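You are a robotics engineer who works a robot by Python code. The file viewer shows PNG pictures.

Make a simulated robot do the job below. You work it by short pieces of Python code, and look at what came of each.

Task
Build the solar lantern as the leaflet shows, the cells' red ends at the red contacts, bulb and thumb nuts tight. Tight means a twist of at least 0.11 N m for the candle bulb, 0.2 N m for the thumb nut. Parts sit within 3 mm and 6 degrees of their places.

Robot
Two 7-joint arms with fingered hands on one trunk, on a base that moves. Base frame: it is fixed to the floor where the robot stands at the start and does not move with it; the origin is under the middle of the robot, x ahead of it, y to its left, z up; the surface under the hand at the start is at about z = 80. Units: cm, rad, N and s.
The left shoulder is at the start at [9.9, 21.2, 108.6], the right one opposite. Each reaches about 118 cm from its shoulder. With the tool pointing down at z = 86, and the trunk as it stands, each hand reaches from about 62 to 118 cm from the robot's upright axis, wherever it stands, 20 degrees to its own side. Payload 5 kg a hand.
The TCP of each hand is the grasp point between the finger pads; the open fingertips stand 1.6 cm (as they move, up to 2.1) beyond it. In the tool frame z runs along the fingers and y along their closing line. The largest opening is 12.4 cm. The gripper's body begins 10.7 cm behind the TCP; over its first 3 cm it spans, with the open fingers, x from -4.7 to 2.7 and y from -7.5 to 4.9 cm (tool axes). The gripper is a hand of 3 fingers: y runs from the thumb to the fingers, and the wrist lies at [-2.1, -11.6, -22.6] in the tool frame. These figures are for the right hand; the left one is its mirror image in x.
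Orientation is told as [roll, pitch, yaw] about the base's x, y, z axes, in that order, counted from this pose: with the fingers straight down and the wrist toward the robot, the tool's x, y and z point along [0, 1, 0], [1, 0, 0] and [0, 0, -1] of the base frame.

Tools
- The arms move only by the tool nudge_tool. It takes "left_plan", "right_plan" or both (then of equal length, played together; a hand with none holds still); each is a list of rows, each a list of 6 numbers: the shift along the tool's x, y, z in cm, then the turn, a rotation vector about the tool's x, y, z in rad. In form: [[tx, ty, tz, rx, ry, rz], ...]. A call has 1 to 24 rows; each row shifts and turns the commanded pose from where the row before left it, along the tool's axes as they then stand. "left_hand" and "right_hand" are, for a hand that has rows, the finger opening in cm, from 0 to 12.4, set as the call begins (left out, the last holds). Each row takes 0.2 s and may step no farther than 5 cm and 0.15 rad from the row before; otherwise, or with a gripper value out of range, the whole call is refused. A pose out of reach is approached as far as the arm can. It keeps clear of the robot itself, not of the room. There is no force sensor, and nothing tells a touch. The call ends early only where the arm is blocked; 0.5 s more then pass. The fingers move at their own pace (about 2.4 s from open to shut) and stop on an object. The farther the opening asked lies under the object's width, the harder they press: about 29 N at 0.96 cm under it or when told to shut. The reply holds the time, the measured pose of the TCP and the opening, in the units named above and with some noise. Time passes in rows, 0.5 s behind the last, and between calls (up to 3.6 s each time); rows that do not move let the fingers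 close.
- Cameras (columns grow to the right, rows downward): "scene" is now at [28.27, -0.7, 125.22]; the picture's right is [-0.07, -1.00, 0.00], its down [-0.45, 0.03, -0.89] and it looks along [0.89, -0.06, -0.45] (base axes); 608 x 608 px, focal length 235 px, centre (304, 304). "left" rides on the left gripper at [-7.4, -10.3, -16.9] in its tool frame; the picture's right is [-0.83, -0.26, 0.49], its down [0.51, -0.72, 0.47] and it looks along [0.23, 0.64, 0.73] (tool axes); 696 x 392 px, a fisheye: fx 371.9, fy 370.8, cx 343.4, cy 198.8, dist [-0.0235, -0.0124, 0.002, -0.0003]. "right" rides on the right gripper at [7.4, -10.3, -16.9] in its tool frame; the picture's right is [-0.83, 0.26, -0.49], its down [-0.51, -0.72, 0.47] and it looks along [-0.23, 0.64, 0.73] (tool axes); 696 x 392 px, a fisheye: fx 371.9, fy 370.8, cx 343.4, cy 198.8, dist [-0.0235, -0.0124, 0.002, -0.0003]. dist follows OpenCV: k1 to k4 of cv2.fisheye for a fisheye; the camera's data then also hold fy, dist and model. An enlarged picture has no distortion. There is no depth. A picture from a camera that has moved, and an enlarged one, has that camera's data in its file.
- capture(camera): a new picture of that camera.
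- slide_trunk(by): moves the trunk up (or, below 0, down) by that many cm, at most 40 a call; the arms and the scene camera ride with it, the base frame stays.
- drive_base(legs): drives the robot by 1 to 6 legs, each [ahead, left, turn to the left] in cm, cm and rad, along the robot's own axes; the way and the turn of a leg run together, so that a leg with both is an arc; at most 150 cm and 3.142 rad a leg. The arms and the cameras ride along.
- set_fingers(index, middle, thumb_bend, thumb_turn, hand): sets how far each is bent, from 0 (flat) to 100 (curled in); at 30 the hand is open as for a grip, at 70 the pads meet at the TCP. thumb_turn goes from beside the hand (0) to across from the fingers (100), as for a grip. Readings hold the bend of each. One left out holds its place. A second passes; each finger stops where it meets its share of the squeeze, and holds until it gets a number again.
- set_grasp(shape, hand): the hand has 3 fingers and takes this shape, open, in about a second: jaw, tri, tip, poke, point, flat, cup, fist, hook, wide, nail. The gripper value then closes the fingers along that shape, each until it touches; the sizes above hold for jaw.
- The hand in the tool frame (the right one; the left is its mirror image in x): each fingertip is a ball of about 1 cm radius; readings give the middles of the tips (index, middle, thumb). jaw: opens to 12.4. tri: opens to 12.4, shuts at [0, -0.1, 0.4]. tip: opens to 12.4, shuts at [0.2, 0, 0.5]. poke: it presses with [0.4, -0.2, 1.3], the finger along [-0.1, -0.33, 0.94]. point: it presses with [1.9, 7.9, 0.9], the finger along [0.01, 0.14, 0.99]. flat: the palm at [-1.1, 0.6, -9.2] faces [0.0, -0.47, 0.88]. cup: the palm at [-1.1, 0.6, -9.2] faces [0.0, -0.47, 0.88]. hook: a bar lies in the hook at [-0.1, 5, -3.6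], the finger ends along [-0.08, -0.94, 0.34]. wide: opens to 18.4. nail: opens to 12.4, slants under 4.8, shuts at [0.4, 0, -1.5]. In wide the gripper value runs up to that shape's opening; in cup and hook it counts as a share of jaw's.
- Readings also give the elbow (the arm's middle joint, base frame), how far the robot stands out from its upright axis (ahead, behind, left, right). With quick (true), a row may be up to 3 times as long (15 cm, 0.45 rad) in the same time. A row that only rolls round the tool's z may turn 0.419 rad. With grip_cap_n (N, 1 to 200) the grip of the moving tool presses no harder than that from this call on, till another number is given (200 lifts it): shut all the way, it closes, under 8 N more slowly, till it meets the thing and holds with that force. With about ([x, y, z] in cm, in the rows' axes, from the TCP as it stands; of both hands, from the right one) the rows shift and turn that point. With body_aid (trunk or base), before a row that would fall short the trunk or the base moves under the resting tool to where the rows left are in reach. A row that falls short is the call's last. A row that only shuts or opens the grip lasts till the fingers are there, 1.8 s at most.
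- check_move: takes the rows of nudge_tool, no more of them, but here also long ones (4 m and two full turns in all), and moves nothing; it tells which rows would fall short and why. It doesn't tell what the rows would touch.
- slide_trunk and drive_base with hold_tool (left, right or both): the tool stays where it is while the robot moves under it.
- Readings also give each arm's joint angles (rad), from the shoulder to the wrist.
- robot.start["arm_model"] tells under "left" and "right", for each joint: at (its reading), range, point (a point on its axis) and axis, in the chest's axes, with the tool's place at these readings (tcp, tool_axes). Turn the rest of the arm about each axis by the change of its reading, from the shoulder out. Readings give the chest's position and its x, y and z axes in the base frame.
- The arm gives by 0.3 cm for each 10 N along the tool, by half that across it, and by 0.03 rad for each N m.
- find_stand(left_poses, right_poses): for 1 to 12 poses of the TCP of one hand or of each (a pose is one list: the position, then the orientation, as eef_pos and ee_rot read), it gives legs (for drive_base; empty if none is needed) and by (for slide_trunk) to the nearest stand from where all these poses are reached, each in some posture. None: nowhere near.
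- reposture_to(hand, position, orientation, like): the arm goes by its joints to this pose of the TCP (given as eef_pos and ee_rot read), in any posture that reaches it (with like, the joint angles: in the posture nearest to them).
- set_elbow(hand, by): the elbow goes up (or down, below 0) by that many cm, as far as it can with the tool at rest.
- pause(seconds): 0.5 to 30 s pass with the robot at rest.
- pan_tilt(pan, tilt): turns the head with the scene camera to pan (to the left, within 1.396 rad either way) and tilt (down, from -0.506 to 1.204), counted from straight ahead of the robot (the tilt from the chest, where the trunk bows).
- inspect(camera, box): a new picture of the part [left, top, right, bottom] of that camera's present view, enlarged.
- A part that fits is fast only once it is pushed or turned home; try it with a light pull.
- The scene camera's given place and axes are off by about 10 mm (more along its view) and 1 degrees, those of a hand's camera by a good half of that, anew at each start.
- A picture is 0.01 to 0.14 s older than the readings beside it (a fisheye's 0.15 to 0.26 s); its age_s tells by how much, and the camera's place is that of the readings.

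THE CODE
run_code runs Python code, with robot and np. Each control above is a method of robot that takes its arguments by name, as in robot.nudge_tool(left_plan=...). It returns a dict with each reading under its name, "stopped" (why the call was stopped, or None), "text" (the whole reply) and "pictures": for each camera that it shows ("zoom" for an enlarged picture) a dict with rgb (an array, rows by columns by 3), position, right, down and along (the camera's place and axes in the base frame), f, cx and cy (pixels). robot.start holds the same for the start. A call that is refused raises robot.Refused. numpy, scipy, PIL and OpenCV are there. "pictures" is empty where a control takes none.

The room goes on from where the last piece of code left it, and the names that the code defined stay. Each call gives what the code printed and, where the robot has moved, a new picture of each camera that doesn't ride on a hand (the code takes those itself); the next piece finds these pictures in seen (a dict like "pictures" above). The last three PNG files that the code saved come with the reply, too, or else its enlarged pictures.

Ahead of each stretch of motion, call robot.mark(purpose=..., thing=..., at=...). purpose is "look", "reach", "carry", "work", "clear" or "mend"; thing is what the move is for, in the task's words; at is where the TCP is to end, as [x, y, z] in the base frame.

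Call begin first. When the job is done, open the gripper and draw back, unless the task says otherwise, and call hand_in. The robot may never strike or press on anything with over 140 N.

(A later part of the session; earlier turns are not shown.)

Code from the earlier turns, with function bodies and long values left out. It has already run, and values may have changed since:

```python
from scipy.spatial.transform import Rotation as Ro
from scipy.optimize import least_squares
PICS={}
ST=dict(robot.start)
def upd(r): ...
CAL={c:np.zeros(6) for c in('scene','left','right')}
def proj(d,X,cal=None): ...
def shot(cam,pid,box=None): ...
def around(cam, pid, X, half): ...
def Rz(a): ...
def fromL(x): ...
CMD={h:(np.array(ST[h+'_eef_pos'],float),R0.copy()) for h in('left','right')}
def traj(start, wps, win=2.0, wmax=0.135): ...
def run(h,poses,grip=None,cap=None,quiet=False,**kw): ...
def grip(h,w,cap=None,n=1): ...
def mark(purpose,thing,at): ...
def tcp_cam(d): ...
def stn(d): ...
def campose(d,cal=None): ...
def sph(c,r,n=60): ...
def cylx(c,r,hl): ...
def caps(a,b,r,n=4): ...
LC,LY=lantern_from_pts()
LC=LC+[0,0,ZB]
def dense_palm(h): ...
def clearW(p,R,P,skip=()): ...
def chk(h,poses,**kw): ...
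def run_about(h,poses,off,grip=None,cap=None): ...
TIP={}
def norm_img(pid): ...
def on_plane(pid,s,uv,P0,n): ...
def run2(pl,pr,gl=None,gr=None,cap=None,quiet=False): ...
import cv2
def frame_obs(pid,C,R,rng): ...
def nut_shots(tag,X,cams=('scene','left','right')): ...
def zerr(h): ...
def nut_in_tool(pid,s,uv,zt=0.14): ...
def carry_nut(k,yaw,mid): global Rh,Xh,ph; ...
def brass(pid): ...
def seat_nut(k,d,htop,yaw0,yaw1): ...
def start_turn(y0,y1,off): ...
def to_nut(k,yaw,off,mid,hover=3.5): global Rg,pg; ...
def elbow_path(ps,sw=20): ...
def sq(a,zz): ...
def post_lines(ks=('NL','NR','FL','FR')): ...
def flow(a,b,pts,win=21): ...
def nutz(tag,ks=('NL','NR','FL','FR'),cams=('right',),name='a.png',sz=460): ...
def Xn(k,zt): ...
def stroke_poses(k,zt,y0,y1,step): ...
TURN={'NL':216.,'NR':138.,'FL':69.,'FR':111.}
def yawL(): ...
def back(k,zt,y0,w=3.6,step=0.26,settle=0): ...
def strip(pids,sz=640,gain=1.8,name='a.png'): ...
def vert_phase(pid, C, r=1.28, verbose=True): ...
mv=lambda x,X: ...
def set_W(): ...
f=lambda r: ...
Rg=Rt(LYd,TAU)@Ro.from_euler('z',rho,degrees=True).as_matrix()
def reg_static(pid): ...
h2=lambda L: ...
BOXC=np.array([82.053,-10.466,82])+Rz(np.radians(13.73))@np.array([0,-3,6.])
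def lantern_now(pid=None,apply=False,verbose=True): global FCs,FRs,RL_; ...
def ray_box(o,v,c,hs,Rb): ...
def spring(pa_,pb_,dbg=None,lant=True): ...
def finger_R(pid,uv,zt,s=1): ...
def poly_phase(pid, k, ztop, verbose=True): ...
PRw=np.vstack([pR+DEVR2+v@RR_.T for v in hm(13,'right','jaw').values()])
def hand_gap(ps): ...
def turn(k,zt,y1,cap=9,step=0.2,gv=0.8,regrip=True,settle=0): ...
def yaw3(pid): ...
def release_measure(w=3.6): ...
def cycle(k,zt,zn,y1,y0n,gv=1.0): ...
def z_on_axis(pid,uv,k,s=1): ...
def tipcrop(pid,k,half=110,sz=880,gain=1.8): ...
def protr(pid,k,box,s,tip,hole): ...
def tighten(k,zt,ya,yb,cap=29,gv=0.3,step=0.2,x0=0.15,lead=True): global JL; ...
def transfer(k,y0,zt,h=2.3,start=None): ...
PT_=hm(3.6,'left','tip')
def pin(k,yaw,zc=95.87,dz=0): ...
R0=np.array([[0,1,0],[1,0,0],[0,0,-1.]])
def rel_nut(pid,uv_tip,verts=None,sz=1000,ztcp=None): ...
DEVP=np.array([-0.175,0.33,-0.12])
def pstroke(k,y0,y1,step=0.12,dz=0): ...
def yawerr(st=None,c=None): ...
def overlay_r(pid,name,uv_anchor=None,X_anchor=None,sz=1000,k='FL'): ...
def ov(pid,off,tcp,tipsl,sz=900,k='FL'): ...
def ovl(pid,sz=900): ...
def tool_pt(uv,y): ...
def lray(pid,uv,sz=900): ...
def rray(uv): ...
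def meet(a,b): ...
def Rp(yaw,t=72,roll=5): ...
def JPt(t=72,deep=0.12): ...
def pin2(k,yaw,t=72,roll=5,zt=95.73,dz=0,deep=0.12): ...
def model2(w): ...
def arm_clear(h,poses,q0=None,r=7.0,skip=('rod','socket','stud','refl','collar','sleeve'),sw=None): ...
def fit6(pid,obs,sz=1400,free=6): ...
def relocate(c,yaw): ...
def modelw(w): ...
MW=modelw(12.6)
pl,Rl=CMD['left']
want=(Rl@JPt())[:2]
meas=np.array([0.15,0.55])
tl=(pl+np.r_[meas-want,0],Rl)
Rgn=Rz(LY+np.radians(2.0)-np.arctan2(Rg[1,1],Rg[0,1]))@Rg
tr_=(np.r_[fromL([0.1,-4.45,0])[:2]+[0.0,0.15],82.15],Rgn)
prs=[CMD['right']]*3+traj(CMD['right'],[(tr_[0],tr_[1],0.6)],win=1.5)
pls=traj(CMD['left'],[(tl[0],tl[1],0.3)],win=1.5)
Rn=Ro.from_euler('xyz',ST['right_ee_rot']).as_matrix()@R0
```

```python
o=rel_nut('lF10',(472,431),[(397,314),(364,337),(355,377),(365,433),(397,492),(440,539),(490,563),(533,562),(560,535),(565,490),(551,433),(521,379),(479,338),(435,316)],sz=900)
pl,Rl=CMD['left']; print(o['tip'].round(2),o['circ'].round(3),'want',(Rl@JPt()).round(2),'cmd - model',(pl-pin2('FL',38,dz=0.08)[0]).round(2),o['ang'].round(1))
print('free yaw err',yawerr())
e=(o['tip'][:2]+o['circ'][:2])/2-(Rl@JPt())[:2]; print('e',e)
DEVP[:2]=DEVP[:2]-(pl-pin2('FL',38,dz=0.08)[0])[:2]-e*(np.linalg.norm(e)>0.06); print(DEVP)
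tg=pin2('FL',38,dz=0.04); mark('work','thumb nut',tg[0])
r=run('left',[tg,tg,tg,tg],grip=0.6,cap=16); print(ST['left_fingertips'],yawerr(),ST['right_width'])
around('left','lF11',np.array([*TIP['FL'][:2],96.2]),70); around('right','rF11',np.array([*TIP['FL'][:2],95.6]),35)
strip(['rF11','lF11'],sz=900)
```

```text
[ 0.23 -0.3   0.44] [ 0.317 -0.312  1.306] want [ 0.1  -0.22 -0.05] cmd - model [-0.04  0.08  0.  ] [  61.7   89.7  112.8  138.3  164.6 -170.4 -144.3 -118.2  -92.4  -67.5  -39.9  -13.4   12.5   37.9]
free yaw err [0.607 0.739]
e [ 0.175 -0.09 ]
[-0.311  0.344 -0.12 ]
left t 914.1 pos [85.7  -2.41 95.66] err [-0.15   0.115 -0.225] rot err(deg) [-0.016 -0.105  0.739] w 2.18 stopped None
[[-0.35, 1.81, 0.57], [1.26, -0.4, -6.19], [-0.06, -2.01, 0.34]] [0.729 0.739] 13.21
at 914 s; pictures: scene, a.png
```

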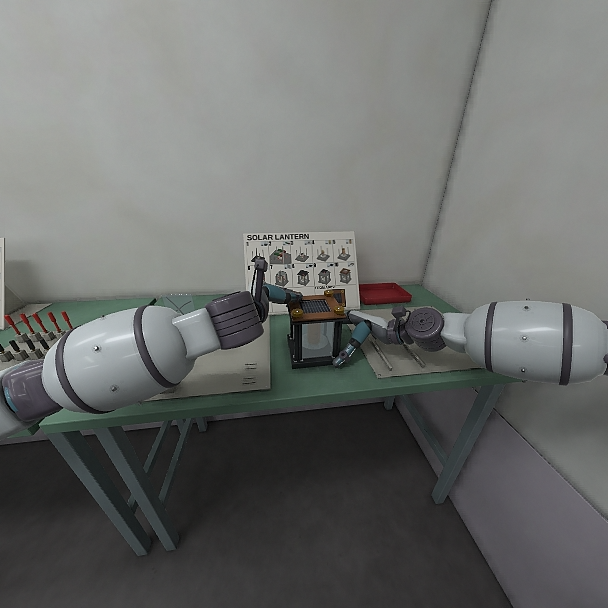

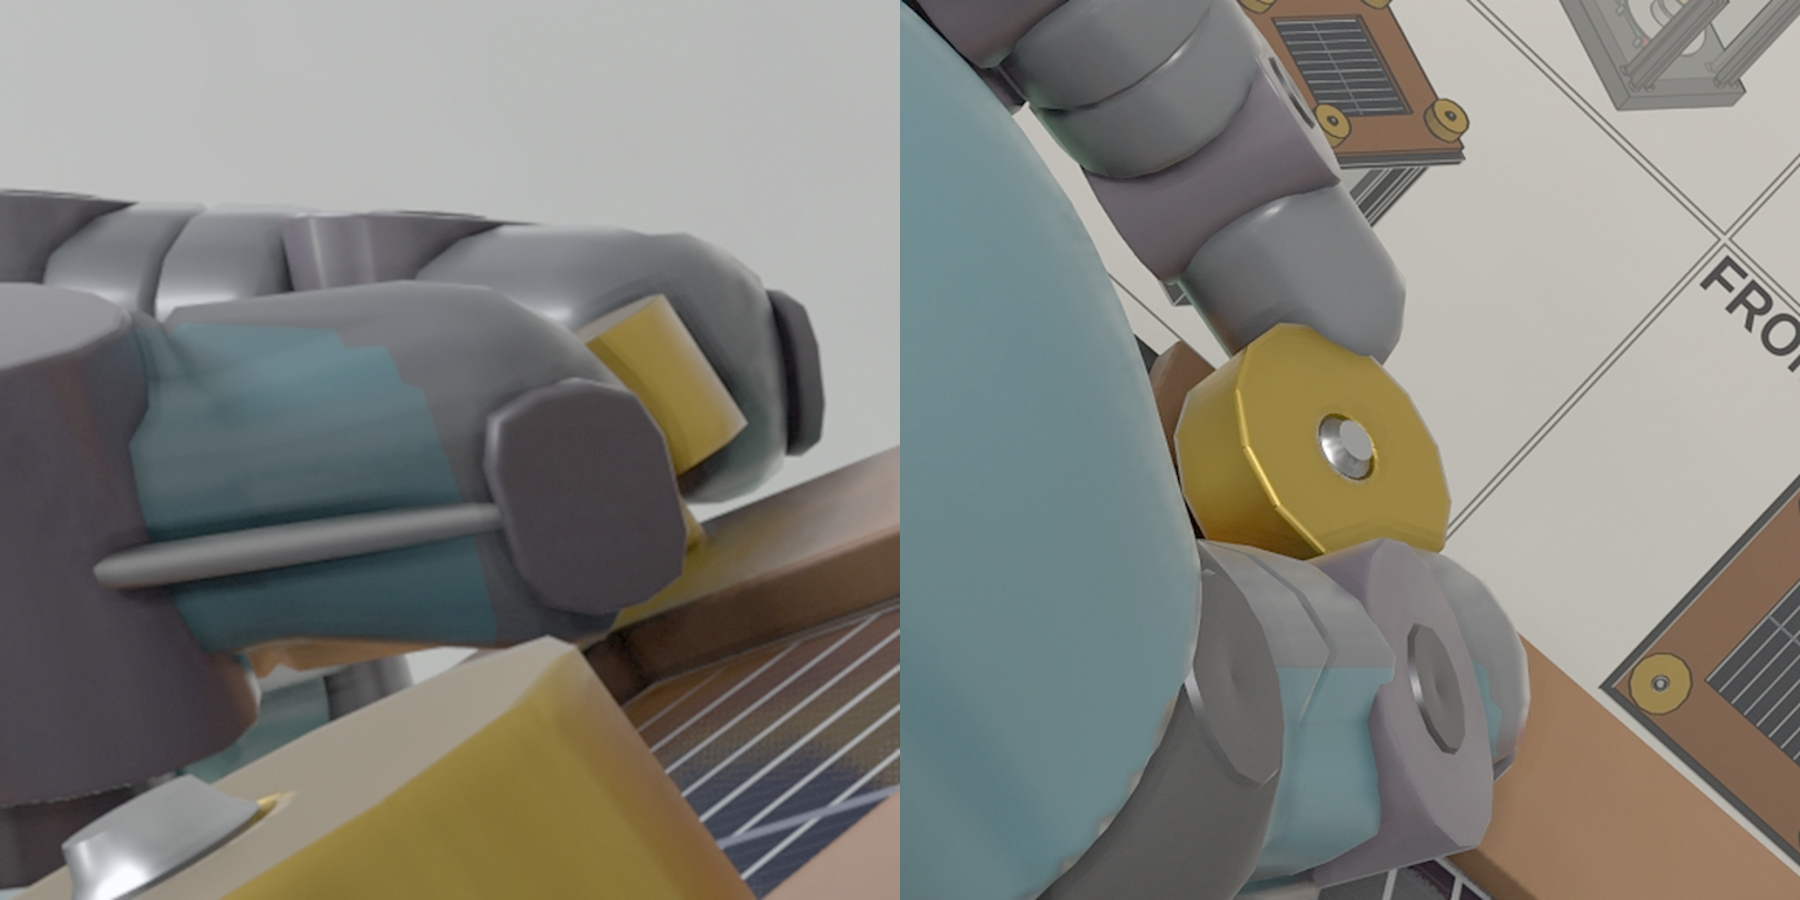

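```python
def pstroke(k,y0,y1,step=0.14,dz=0,**kw):
    n=int(np.ceil(np.radians(abs(y1-y0))/step+0.9)); w=np.ones(n); w[0]=0.5; w[-1]=0.6
    return [pin2(k,y,dz=dz,**kw) for y in y0+(y1-y0)*np.cumsum(w)/w.sum()]
ps=pstroke('FL',38,-12,dz=-0.02); print(len(ps))
mark('work','thumb nut',ps[-1][0]); r=run_about('left',ps,JPt())
print(ST['left_fingertips'],yawerr(),'R',ST['right_width'],ST['right_eef_pos'],ST['right_fingertips'])
around('left','lF12',np.array([*TIP['FL'][:2],96.2]),70); around('right','rF12',np.array([*TIP['FL'][:2],95.6]),35)
print(yawerr(PICS['lF12']['st']))
strip(['rF12','lF12'],sz=900)
```

```text
8
left t 916.8 pos [85.82 -2.5  95.54] err [-0.231  0.026 -0.285] rot err(deg) [ 0.145 -0.045  1.101] w 1.69 stopped None
[[-0.46, 1.27, 0.33], [1.18, -0.23, -7.15], [-0.12, -1.84, 0.14]] [1.133 1.101] R 13.21 [81.58, -12.26, 82.16] [[0.79, 7.31, 0.13], [-1.54, 7.51, 0.32], [0.0, -7.56, -0.08]]
[1.133 1.101]
at 917 s; pictures: scene, a.png
```

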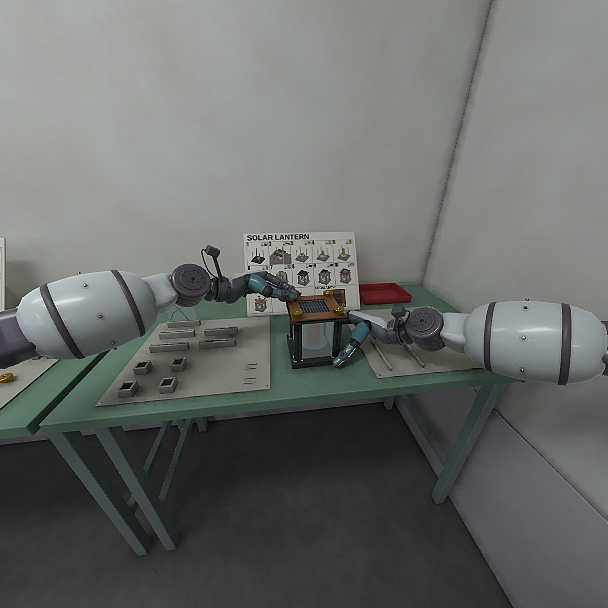

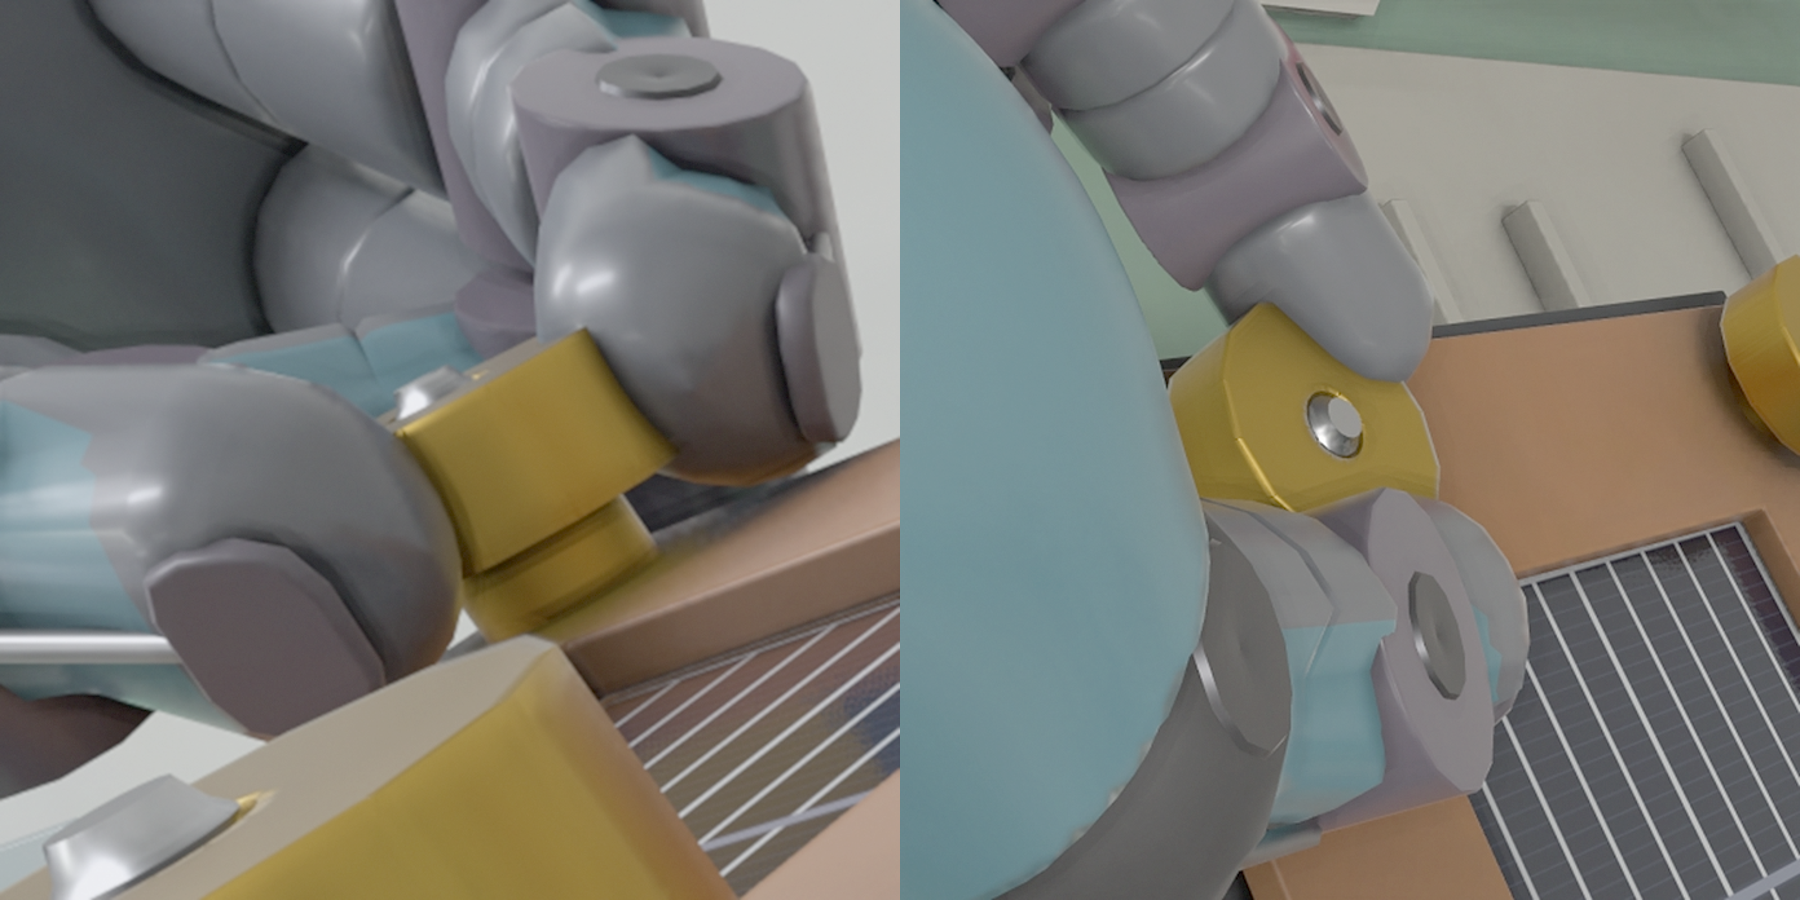

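```python
ps=[pin2('FL',y,dz=-0.07) for y in (-18,-26,-33)]
mark('work','thumb nut',ps[-1][0]); r=run_about('left',ps,JPt())
print(ST['left_fingertips'],yawerr(),'R',ST['right_width'],ST['right_eef_pos'],ST['right_fingertips'])
around('left','lF13',np.array([*TIP['FL'][:2],96.2]),70); around('right','rF13',np.array([*TIP['FL'][:2],95.6]),35); shot('left','lF13w')
print(yawerr(PICS['lF13']['st']),PICS['lF13w'].get('age_s'))
strip(['rF13','lF13'],sz=900)
```

```text
left t 917.9 pos [85.82 -2.6  95.68] err [-0.301 -0.024 -0.095] rot err(deg) [ 0.355 -0.041  0.771] w 1.39 stopped None
[[-0.44, 1.29, 0.5], [1.21, -0.24, -7.07], [-0.12, -1.85, 0.28]] [0.81  0.771] R 13.21 [81.55, -12.26, 82.17] [[0.79, 7.31, 0.13], [-1.51, 7.59, 0.29], [0.05, -7.56, -0.02]]
[0.81  0.771] 0.152
at 918 s; pictures: scene, a.png
```

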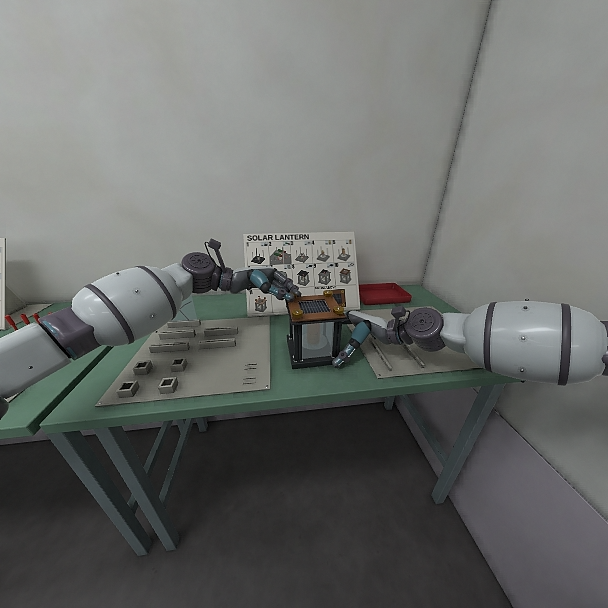

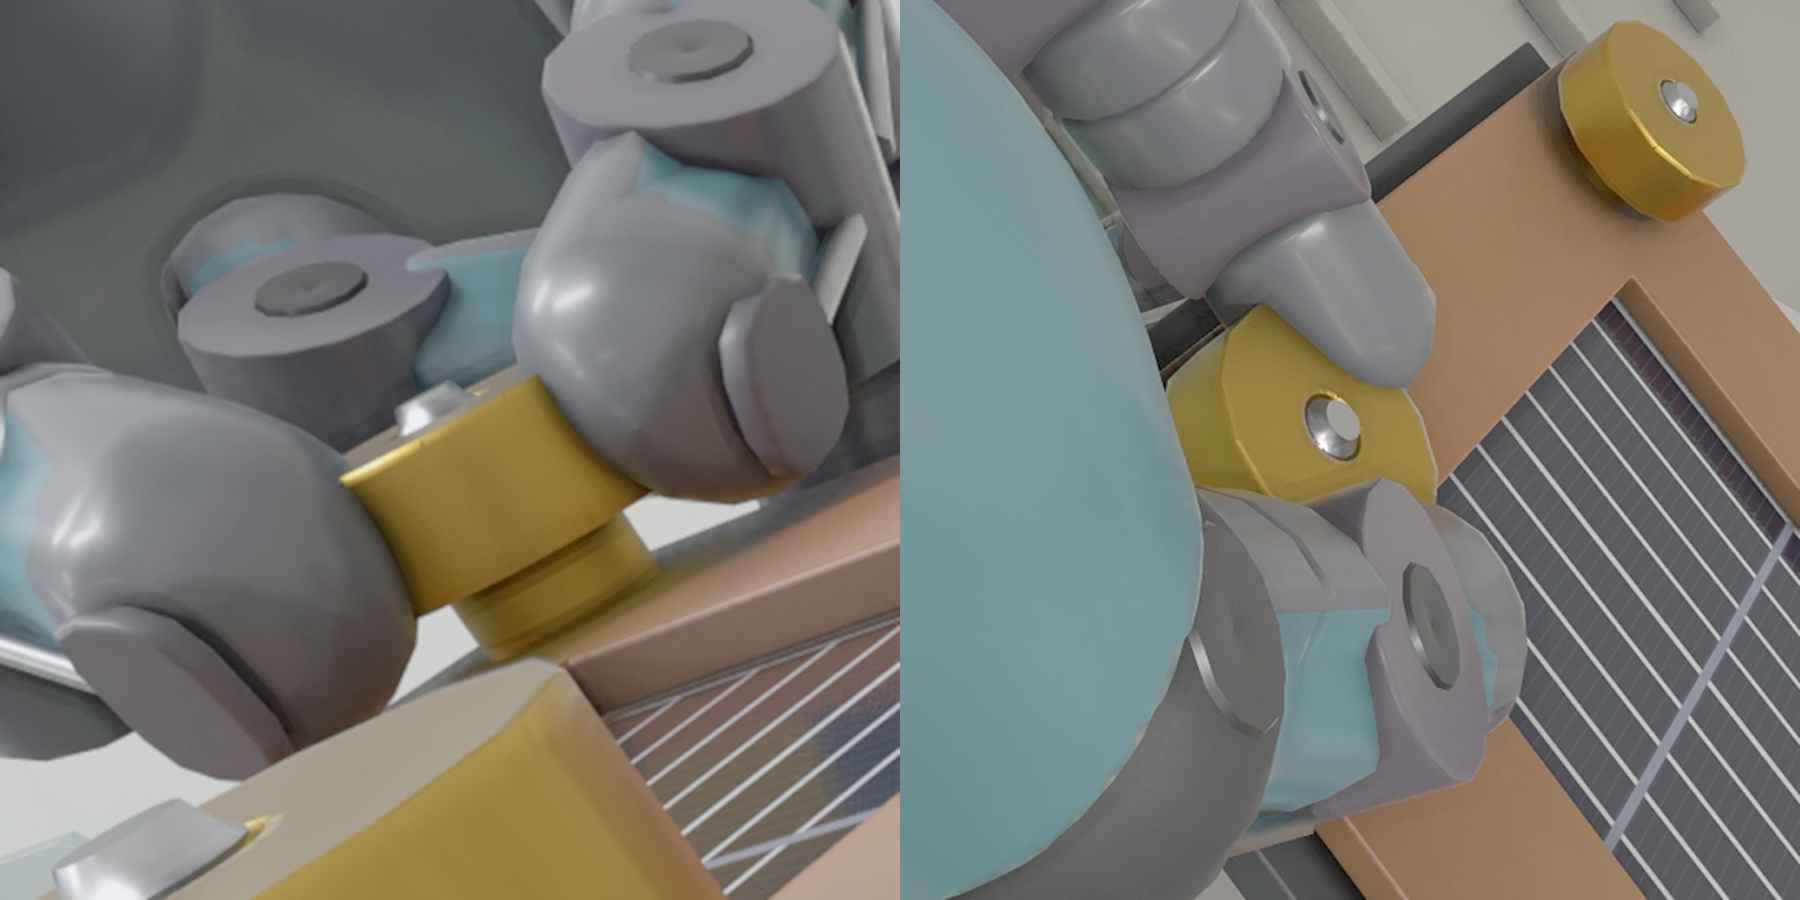

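```python
def wide_shift(a,b):
    A=cv2.cvtColor(PICS[a]['rgb'],cv2.COLOR_RGB2GRAY); B=cv2.cvtColor(PICS[b]['rgb'],cv2.COLOR_RGB2GRAY)
    return A,B
mark('work','thumb nut',CMD['left'][0]); r=run('left',[CMD['left']]*2,grip=3.7)
print(ST['left_fingertips'],yawerr())
around('left','lF14',np.array([*TIP['FL'][:2],96.2]),70); around('right','rF14',np.array([*TIP['FL'][:2],95.6]),35); shot('left','lF14w')
try: print(spring('lF13w','lF14w'))
except Exception as ex: print(ex)
strip(['rF14','lF14'],sz=900)
```

```text
left t 919.6 pos [86.06 -2.43 95.59] err [-0.061  0.146 -0.185] rot err(deg) [ 0.294 -0.138  0.886] w 3.94 stopped None
[[-0.05, 2.94, 0.49], [1.17, -0.46, -5.74], [-0.06, -2.84, 0.3]] [0.766 0.886]
  spring n 225 TCP shift [ 0.145  0.178 -0.041] rot deg [ 0.032 -0.192 -0.101] sd 0.011 med 0.065 => twist 0.059 Nm
0.05896955336842731
at 920 s; pictures: scene, a.png
```

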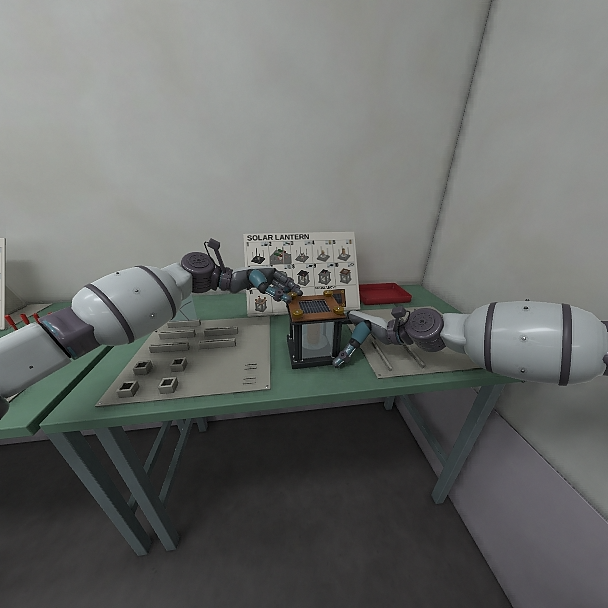

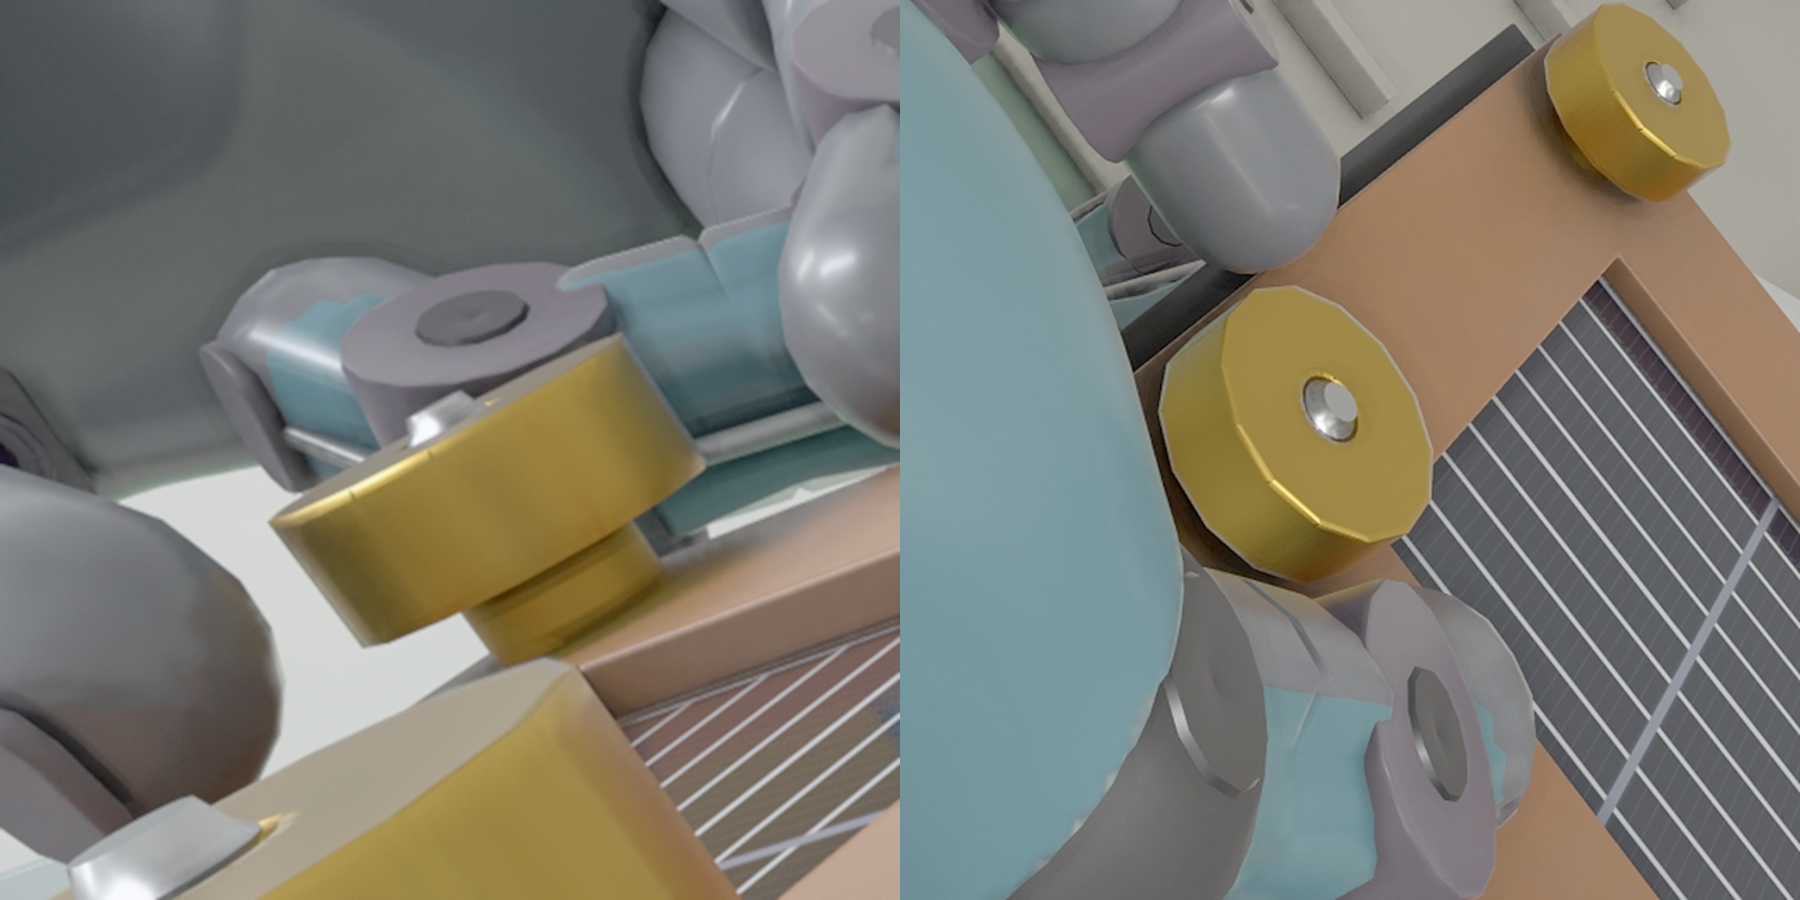

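```python
TURN['FL']+=64
o=rel_nut('lF14',(440,402),[(395,286),(354,290),(326,318),(322,365),(338,425),(369,479),(415,524),(466,543),(508,535),(531,502),(533,452),(516,393),(483,341),(440,304)],sz=900)
pl,Rl=CMD['left']; print(o['tip'].round(2),o['circ'].round(3),'want',(Rl@JPt()).round(2),o['ang'].round(1))
around('scene','sF14',BOXC,48); print(reg_static('sF14'),reg_static('sF10'))
def lk(pa_,pb_,uv,sz=900,win=31):
    A=norm_img(pa_); B=norm_img(pb_); s=sz/A.shape[1]; f=(np.array(uv,np.float32)/s-0.5).reshape(-1,1,2)
    g,st,er=cv2.calcOpticalFlowPyrLK(A,B,f,None,winSize=(win,win),maxLevel=2); return (g[:,0]+0.5)*s,er[:,0]
UV10=[(119,326),(508,298),(411,143),(69,872),(68,823),(22,549)]; LOC=[(-5,5,16.01),(-5,-5,16.01),(5,-5,16.01),(-6.75,6.75,0),(-6.75,6.75,1.75),(6.75,6.75,1.75)]
x10,_=fit6('sF10',list(zip(LOC,UV10)),sz=900,free=3); g,er=lk('sF10','sF14',UV10); x14,res=fit6('sF14',list(zip(LOC,g)),sz=900,free=3); print(x10,x14,er.round(1))
print(fit6('sF10',list(zip(LOC,UV10)),sz=900)[0],fit6('sF14',list(zip(LOC,g)),sz=900)[0])
strip(['sF10','sF14'],sz=900)
```

```text
[-0.27  0.16  0.67] [-0.276  0.104  1.302] want [-0.17 -0.16 -0.05] [ -28.1   -1.7   24.3   48.3   74.4   98.1  123.2  149.5  176.  -158.4 -132.3 -104.5  -78.9  -53.6]
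(np.int64(12), array([-0.004, -0.011])) (np.int64(13), array([ 0.003, -0.019]))
[81.27 -7.92  5.08] [81.33 -7.8   5.69] [13.1  2.7  9.5  6.2  6.6  4.8]
[81.65 -7.95  5.11 -0.29  0.02  0.18] [81.69 -7.82  5.72 -0.29  0.03  0.25]
at 920 s; pictures: a.png
```

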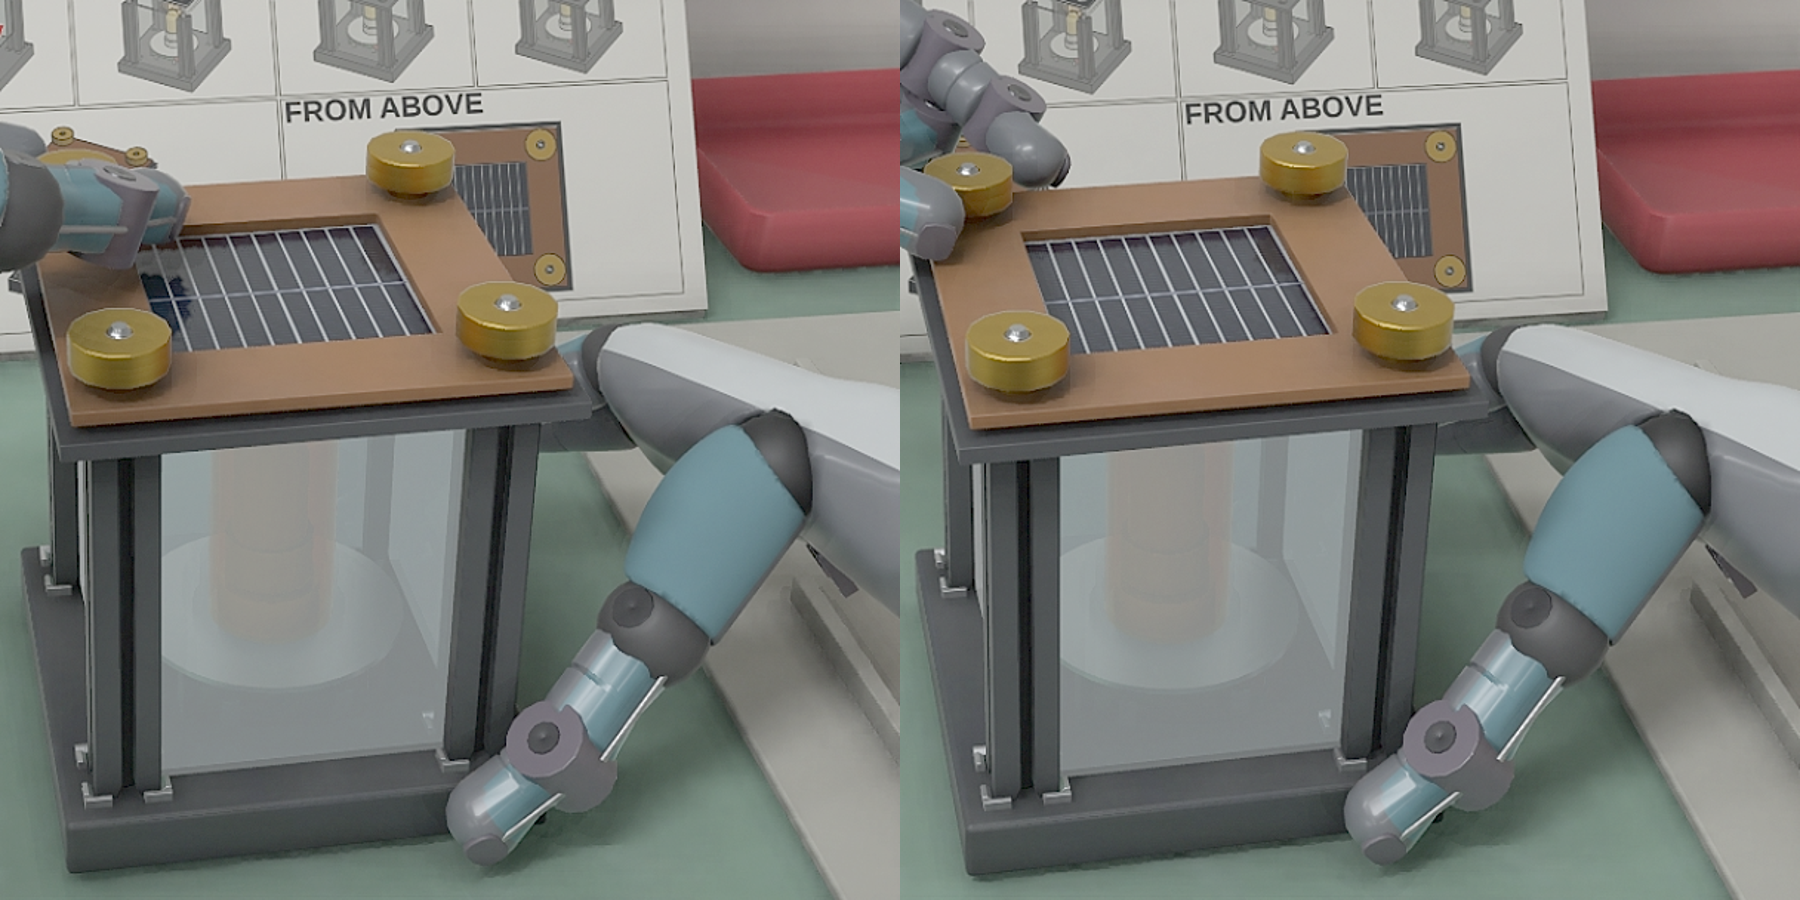

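```python
def hrel(pid,uv,zrel,sz=900):
    d=PICS[pid]; key=stn(d); sv=CAL.pop(key,None); p,R=tcp_cam(d); s=sz/d['rgb'].shape[1]
    X=on_plane(pid,s,uv,p+np.array([0,0,zrel]),np.array([0,0,1.]))-p
    if sv is not None: CAL[key]=sv
    hz=np.r_[R[:2,2]/np.linalg.norm(R[:2,2]),0]; hy=np.cross([0,0,1],hz); t=np.array(d['st']['left_fingertips']); f=lambda v:np.array([v@hy,v@hz,v[2]]).round(2)
    return f(X),f(R@t[0]),f(R@t[2])
for pid,uv,zc in [('lF10',(472,431),95.93),('lF11',(457,438),95.89),('lF12',(444,415),95.83),('lF13',(444,419),95.78),('lF14',(440,402),95.78)]:
    print(pid,PICS[pid]['st']['left_eef_pos'],hrel(pid,uv,96.26-(zc-0.17)))
print('J',(lambda R:((R@JPt())@np.cross([0,0,1],np.r_[R[:2,2]/np.linalg.norm(R[:2,2]),0]),(R@JPt())[:2]@R[:2,2]/np.linalg.norm(R[:2,2])))(Rp(0)))
```

```text
lF10 [85.47, -2.23, 95.82] (array([-0.04,  0.31,  0.5 ]), array([ 2.93,  0.39, -0.38]), array([-3.02,  0.31,  0.17]))
lF11 [85.7, -2.41, 95.66] (array([-0.12,  0.06,  0.54]), array([1.83, 0.6 , 0.01]), array([-2.  ,  0.4 ,  0.12]))
lF12 [85.82, -2.5, 95.54] (array([-0.18, -0.25,  0.6 ]), array([1.31, 0.42, 0.22]), array([-1.82,  0.22,  0.23]))
lF13 [85.82, -2.6, 95.68] (array([-0.24, -0.23,  0.65]), array([1.33, 0.57, 0.15]), array([-1.83,  0.36,  0.19]))
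lF14 [86.06, -2.43, 95.59] (array([-0.29,  0.04,  0.65]), array([ 2.93,  0.39, -0.37]), array([-2.82,  0.39,  0.22]))
J (np.float64(-0.04769039205025401), np.float64(0.2328540970016328))
at 920 s; pictures: none, as the robot has not moved
```

```python
def track(pid=None,apply=True):
    global XT
    pid=pid or 'sK%d'%len(PICS)
    if pid not in PICS: around('scene',pid,BOXC,48)
    reg_static(pid); A=norm_img('sF10'); B=norm_img(pid); s=900/A.shape[1]; x=np.array(XT,float)
    Xl=np.array(LOC2,float); P=lambda x,pid:proj(pid,np.array([x[0],x[1],80.25])+Xl@Rz(np.radians(x[2])).T)
    f=P(x10,'sF10')
    for it in range(2):
        g=(P(x,pid)-0.5).astype(np.float32).reshape(-1,1,2)
        g,st,er=cv2.calcOpticalFlowPyrLK(A,B,(f-0.5).astype(np.float32).reshape(-1,1,2),g,winSize=(25,25),maxLevel=2,flags=cv2.OPTFLOW_USE_INITIAL_FLOW); g=g[:,0]+0.5; m=(st[:,0]==1)&(er[:,0]<12)
        if m.sum()<4: print('  track lost',m.sum()); return None
        q=least_squares(lambda x:(P(x,pid)-g)[m].ravel(),x,loss='cauchy',f_scale=0.7); x=q.x
    d=x-XT; print('  lantern moved',d.round(2),'n',m.sum(),'med',np.median(np.abs(q.fun)).round(2))
    if apply: XT=x; relocate(LC10[:2]+(x-x10)[:2],LY10+np.radians((x-x10)[2]))
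    return d
LC10=LC.copy(); LY10=LY; XT=np.array(x10,float)
LOC2=[(-5,5,16.01),(-5,-5,16.01),(5,-5,16.01),(-6.75,6.75,0),(-6.75,6.75,1.75),(6.75,6.75,1.75),(-6.3,6.3,14.4),(-6.3,-6.3,14.4),(-6.75,6.75,13.6),(-6.75,-6.75,13.6),(3.8,-3.8,14.2),(-3.8,-3.8,14.2),(-6,5.7,1.95),(-6,4.2,1.95),(-6,-4.2,1.95),(0,0,14.0)]
track('sF14'); print(TIP)
DEVP=np.array([-0.2,0.26,-0.15])
def pin3(k,yaw,t=72,roll=5,zt=95.78,dz=0,jy=-0.18,jz=0.42):
    R=Rp(yaw,t,roll); hz=np.r_[R[:2,2]/np.linalg.norm(R[:2,2]),0]; hy=np.cross([0,0,1],hz)
    return (np.r_[(TIP[k]-jy*hy-jz*hz)[:2],zt+dz-(R@np.array([-0.1,-1.85,0.28]))[2]]-DEVP,R)
def J3(t=72,roll=5,jy=-0.18,jz=0.42):
    R=Rp(0,t,roll); hz=np.r_[R[:2,2]/np.linalg.norm(R[:2,2]),0]; return R.T@(jy*np.cross([0,0,1],hz)+jz*hz)
def pstroke(k,y0,y1,step=0.14,**kw):
    n=int(np.ceil(np.radians(abs(y1-y0))/step+0.9)); w=np.ones(n); w[0]=0.5; w[-1]=0.6
    return [pin3(k,y,**kw) for y in y0+(y1-y0)*np.cumsum(w)/w.sum()]
print(pin3('FL',-33)[0],CMD['left'][0])
ps=pstroke('FL',-33,42,step=0.145); print(len(ps)); c=chk('left',ps)
mark('work','thumb nut',ps[-1][0]); r=run_about('left',ps,J3())
print(ST['left_fingertips'],yawerr(),ST['left_joint angles'])
around('left','lF15',np.array([*TIP['FL'][:2],96.2]),70); around('right','rF15',np.array([*TIP['FL'][:2],95.6]),35)
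strip(['rF15','lF15'],sz=900)
```

```text
lantern moved [0.06 0.11 0.62] n 14 med 0.19
{'NL': array([75.697, -3.275, 96.26 ]), 'NR': array([ 76.735, -13.221,  96.26 ]), 'FL': array([85.643, -2.237, 96.26 ]), 'FR': array([ 86.681, -12.183,  96.26 ])}
[86.23  -2.254 95.76 ] [86.121 -2.576 95.775]
10
every row is in reach
left fingertips at the last pose, as now bent (base frame): [[88.0, -0.3, 95.3], [81.4, 2.1, 96.2], [83.7, -4.0, 95.8]]
left t 923.0 pos [85.61 -1.99 95.75] err [-0.098  0.071 -0.01 ] rot err(deg) [ 0.02  -0.391  1.05 ] w 3.94 stopped None
[[-0.27, 2.83, 0.58], [1.17, -0.46, -5.74], [0.02, -3.03, 0.31]] [1.068 1.05 ] [1.847, 0.658, -1.23, 2.049, 0.182, -1.246, 2.665]
at 923 s; pictures: scene, a.png
```

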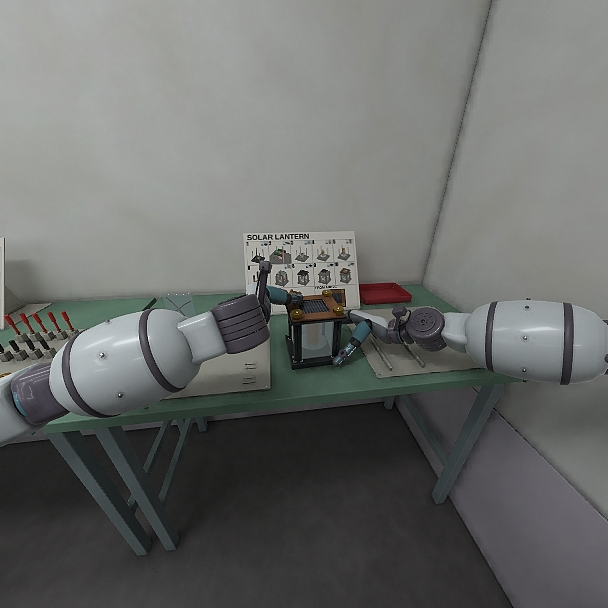

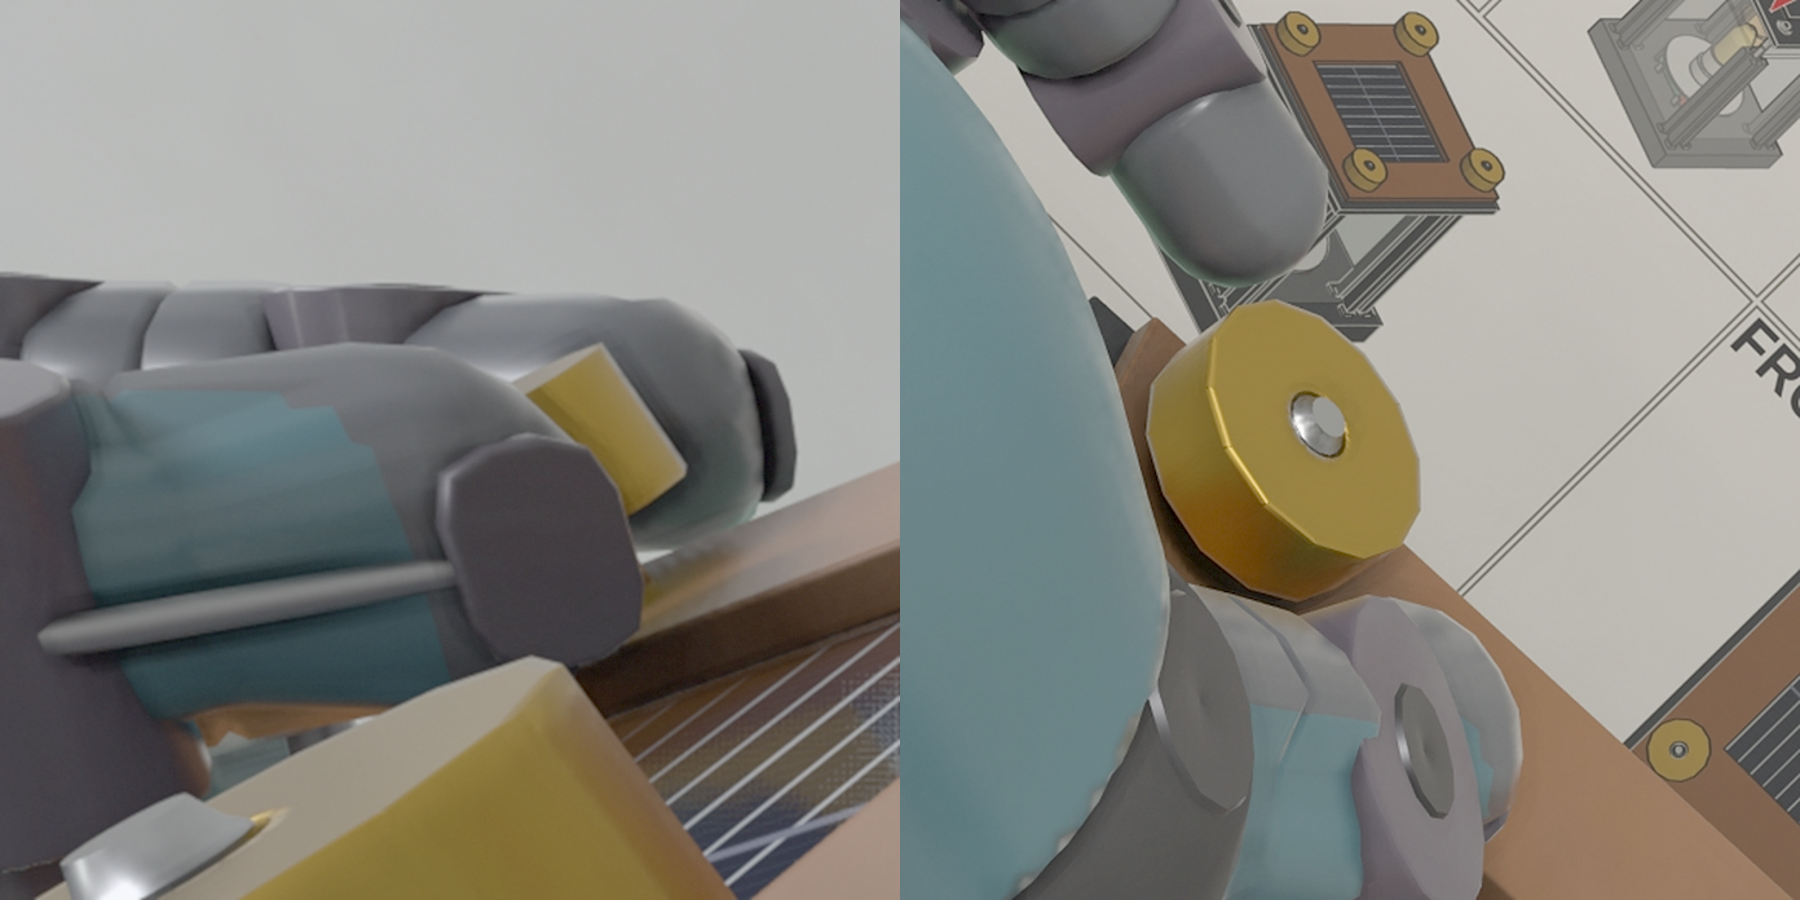

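```python
V15=[(377,302),(340,306),(317,338),(312,385),(326,446),(365,505),(413,545),(463,559),(500,546),(520,510),(519,456),(497,397),(460,344),(418,315)]
def nutfit(pid,tip,V,sz=900,r=1.30):
    d=PICS[pid]; key=stn(d); sv=CAL.pop(key,None); p,R=tcp_cam(d); s=sz/d['rgb'].shape[1]; o=campose(d)[0]
    def at(z): 
        X=np.array([on_plane(pid,s,v,p+np.array([0,0,z]),np.array([0,0,1.])) for v in V])-p
        return X,least_squares(lambda x:np.linalg.norm(X[:,:2]-x[:2],axis=1)-x[2],[0,0,1.3]).x
    X,c=at(0.45); h=(o-p)[2]; z=h-(h-0.45)*r/c[2]; X,c=at(z)
    if sv is not None: CAL[key]=sv
    a=np.arctan2(X[:,1]-c[1],X[:,0]-c[0]); ph=np.degrees(np.angle(np.exp(14j*a).mean()))/14
    hz=np.r_[R[:2,2]/np.linalg.norm(R[:2,2]),0]; hy=np.cross([0,0,1],hz)
    return dict(hy=round(c[:2]@hy[:2],2),hz=round(c[:2]@hz[:2],2),tcpz=round(96.09-z,2),phase=round(ph,1),q=round(abs(np.exp(14j*a).mean()),2))
V14=[(395,286),(354,290),(326,318),(322,365),(338,425),(369,479),(415,524),(466,543),(508,535),(531,502),(533,452),(516,393),(483,341),(440,304)]
V10=[(397,314),(364,337),(355,377),(365,433),(397,492),(440,539),(490,563),(533,562),(560,535),(565,490),(551,433),(521,379),(479,338),(435,316)]
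print(nutfit('lF10',None,V10),nutfit('lF14',None,V14),nutfit('lF15',None,V15),sep='\n')
for z in (95.6,95.75): print(hrel('lF15',(428,412),96.26-z))
track(apply=False); print(ST['right_eef_pos'],ST['right_fingertips'],ST['chest position'])
```

```text
{'hy': np.float64(0.02), 'hz': np.float64(0.38), 'tcpz': np.float64(95.76), 'phase': np.float64(10.8), 'q': np.float64(0.96)}
{'hy': np.float64(-0.3), 'hz': np.float64(0.04), 'tcpz': np.float64(95.57), 'phase': np.float64(-3.1), 'q': np.float64(0.95)}
{'hy': np.float64(-0.35), 'hz': np.float64(0.03), 'tcpz': np.float64(95.55), 'phase': np.float64(-1.2), 'q': np.float64(0.89)}
(array([-0.27,  0.05,  0.66]), array([ 2.84,  0.56, -0.15]), array([-3.02,  0.37,  0.14]))
(array([-0.15,  0.22,  0.51]), array([ 2.84,  0.56, -0.15]), array([-3.02,  0.37,  0.14]))
  lantern moved [-0.15  0.21  1.31] n 10 med 0.2
[82.1, -12.55, 82.22] [[0.58, 7.39, 0.28], [-1.58, 7.0, 0.5], [0.1, -7.63, 0.14]] [9.09, -0.08, 107.25]
at 923 s; pictures: 2638_zoom.png
```

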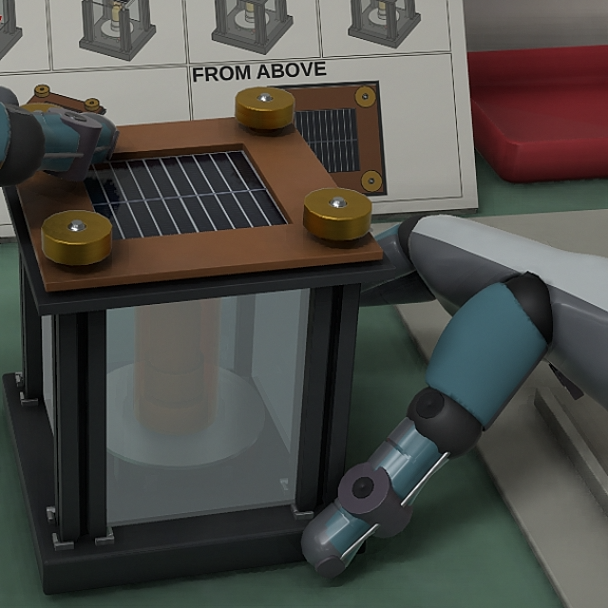

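```python
r=upd(robot.pause(seconds=0.6))
print(ST['time_s'],ST['left_eef_pos'],yawerr(),ST['right_eef_pos'],ST['right_fingertips'],ST['chest position'])
track()
around('left','lF16',np.array([*TIP['FL'][:2],96.2]),70)
g,er=lk('lF15','lF16',V15,win=21); print(er.round(0)); print(nutfit('lF16',None,g))
strip(['lF16'],sz=900)
```

```text
923.6 [85.61, -2.01, 95.73] [1.019 1.05 ] [82.1, -12.55, 82.22] [[0.58, 7.39, 0.28], [-1.58, 7.0, 0.5], [0.1, -7.63, 0.14]] [9.09, -0.07, 107.25]
  lantern moved [-0.15  0.21  1.33] n 9 med 0.15
[34. 54. 66. 48. 45. 50. 35. 49. 11. 24. 23. 20. 61. 12.]
{'hy': np.float64(-1.39), 'hz': np.float64(-2.1), 'tcpz': np.float64(94.23), 'phase': np.float64(-2.3), 'q': np.float64(0.11)}
at 924 s; pictures: scene, a.png
```

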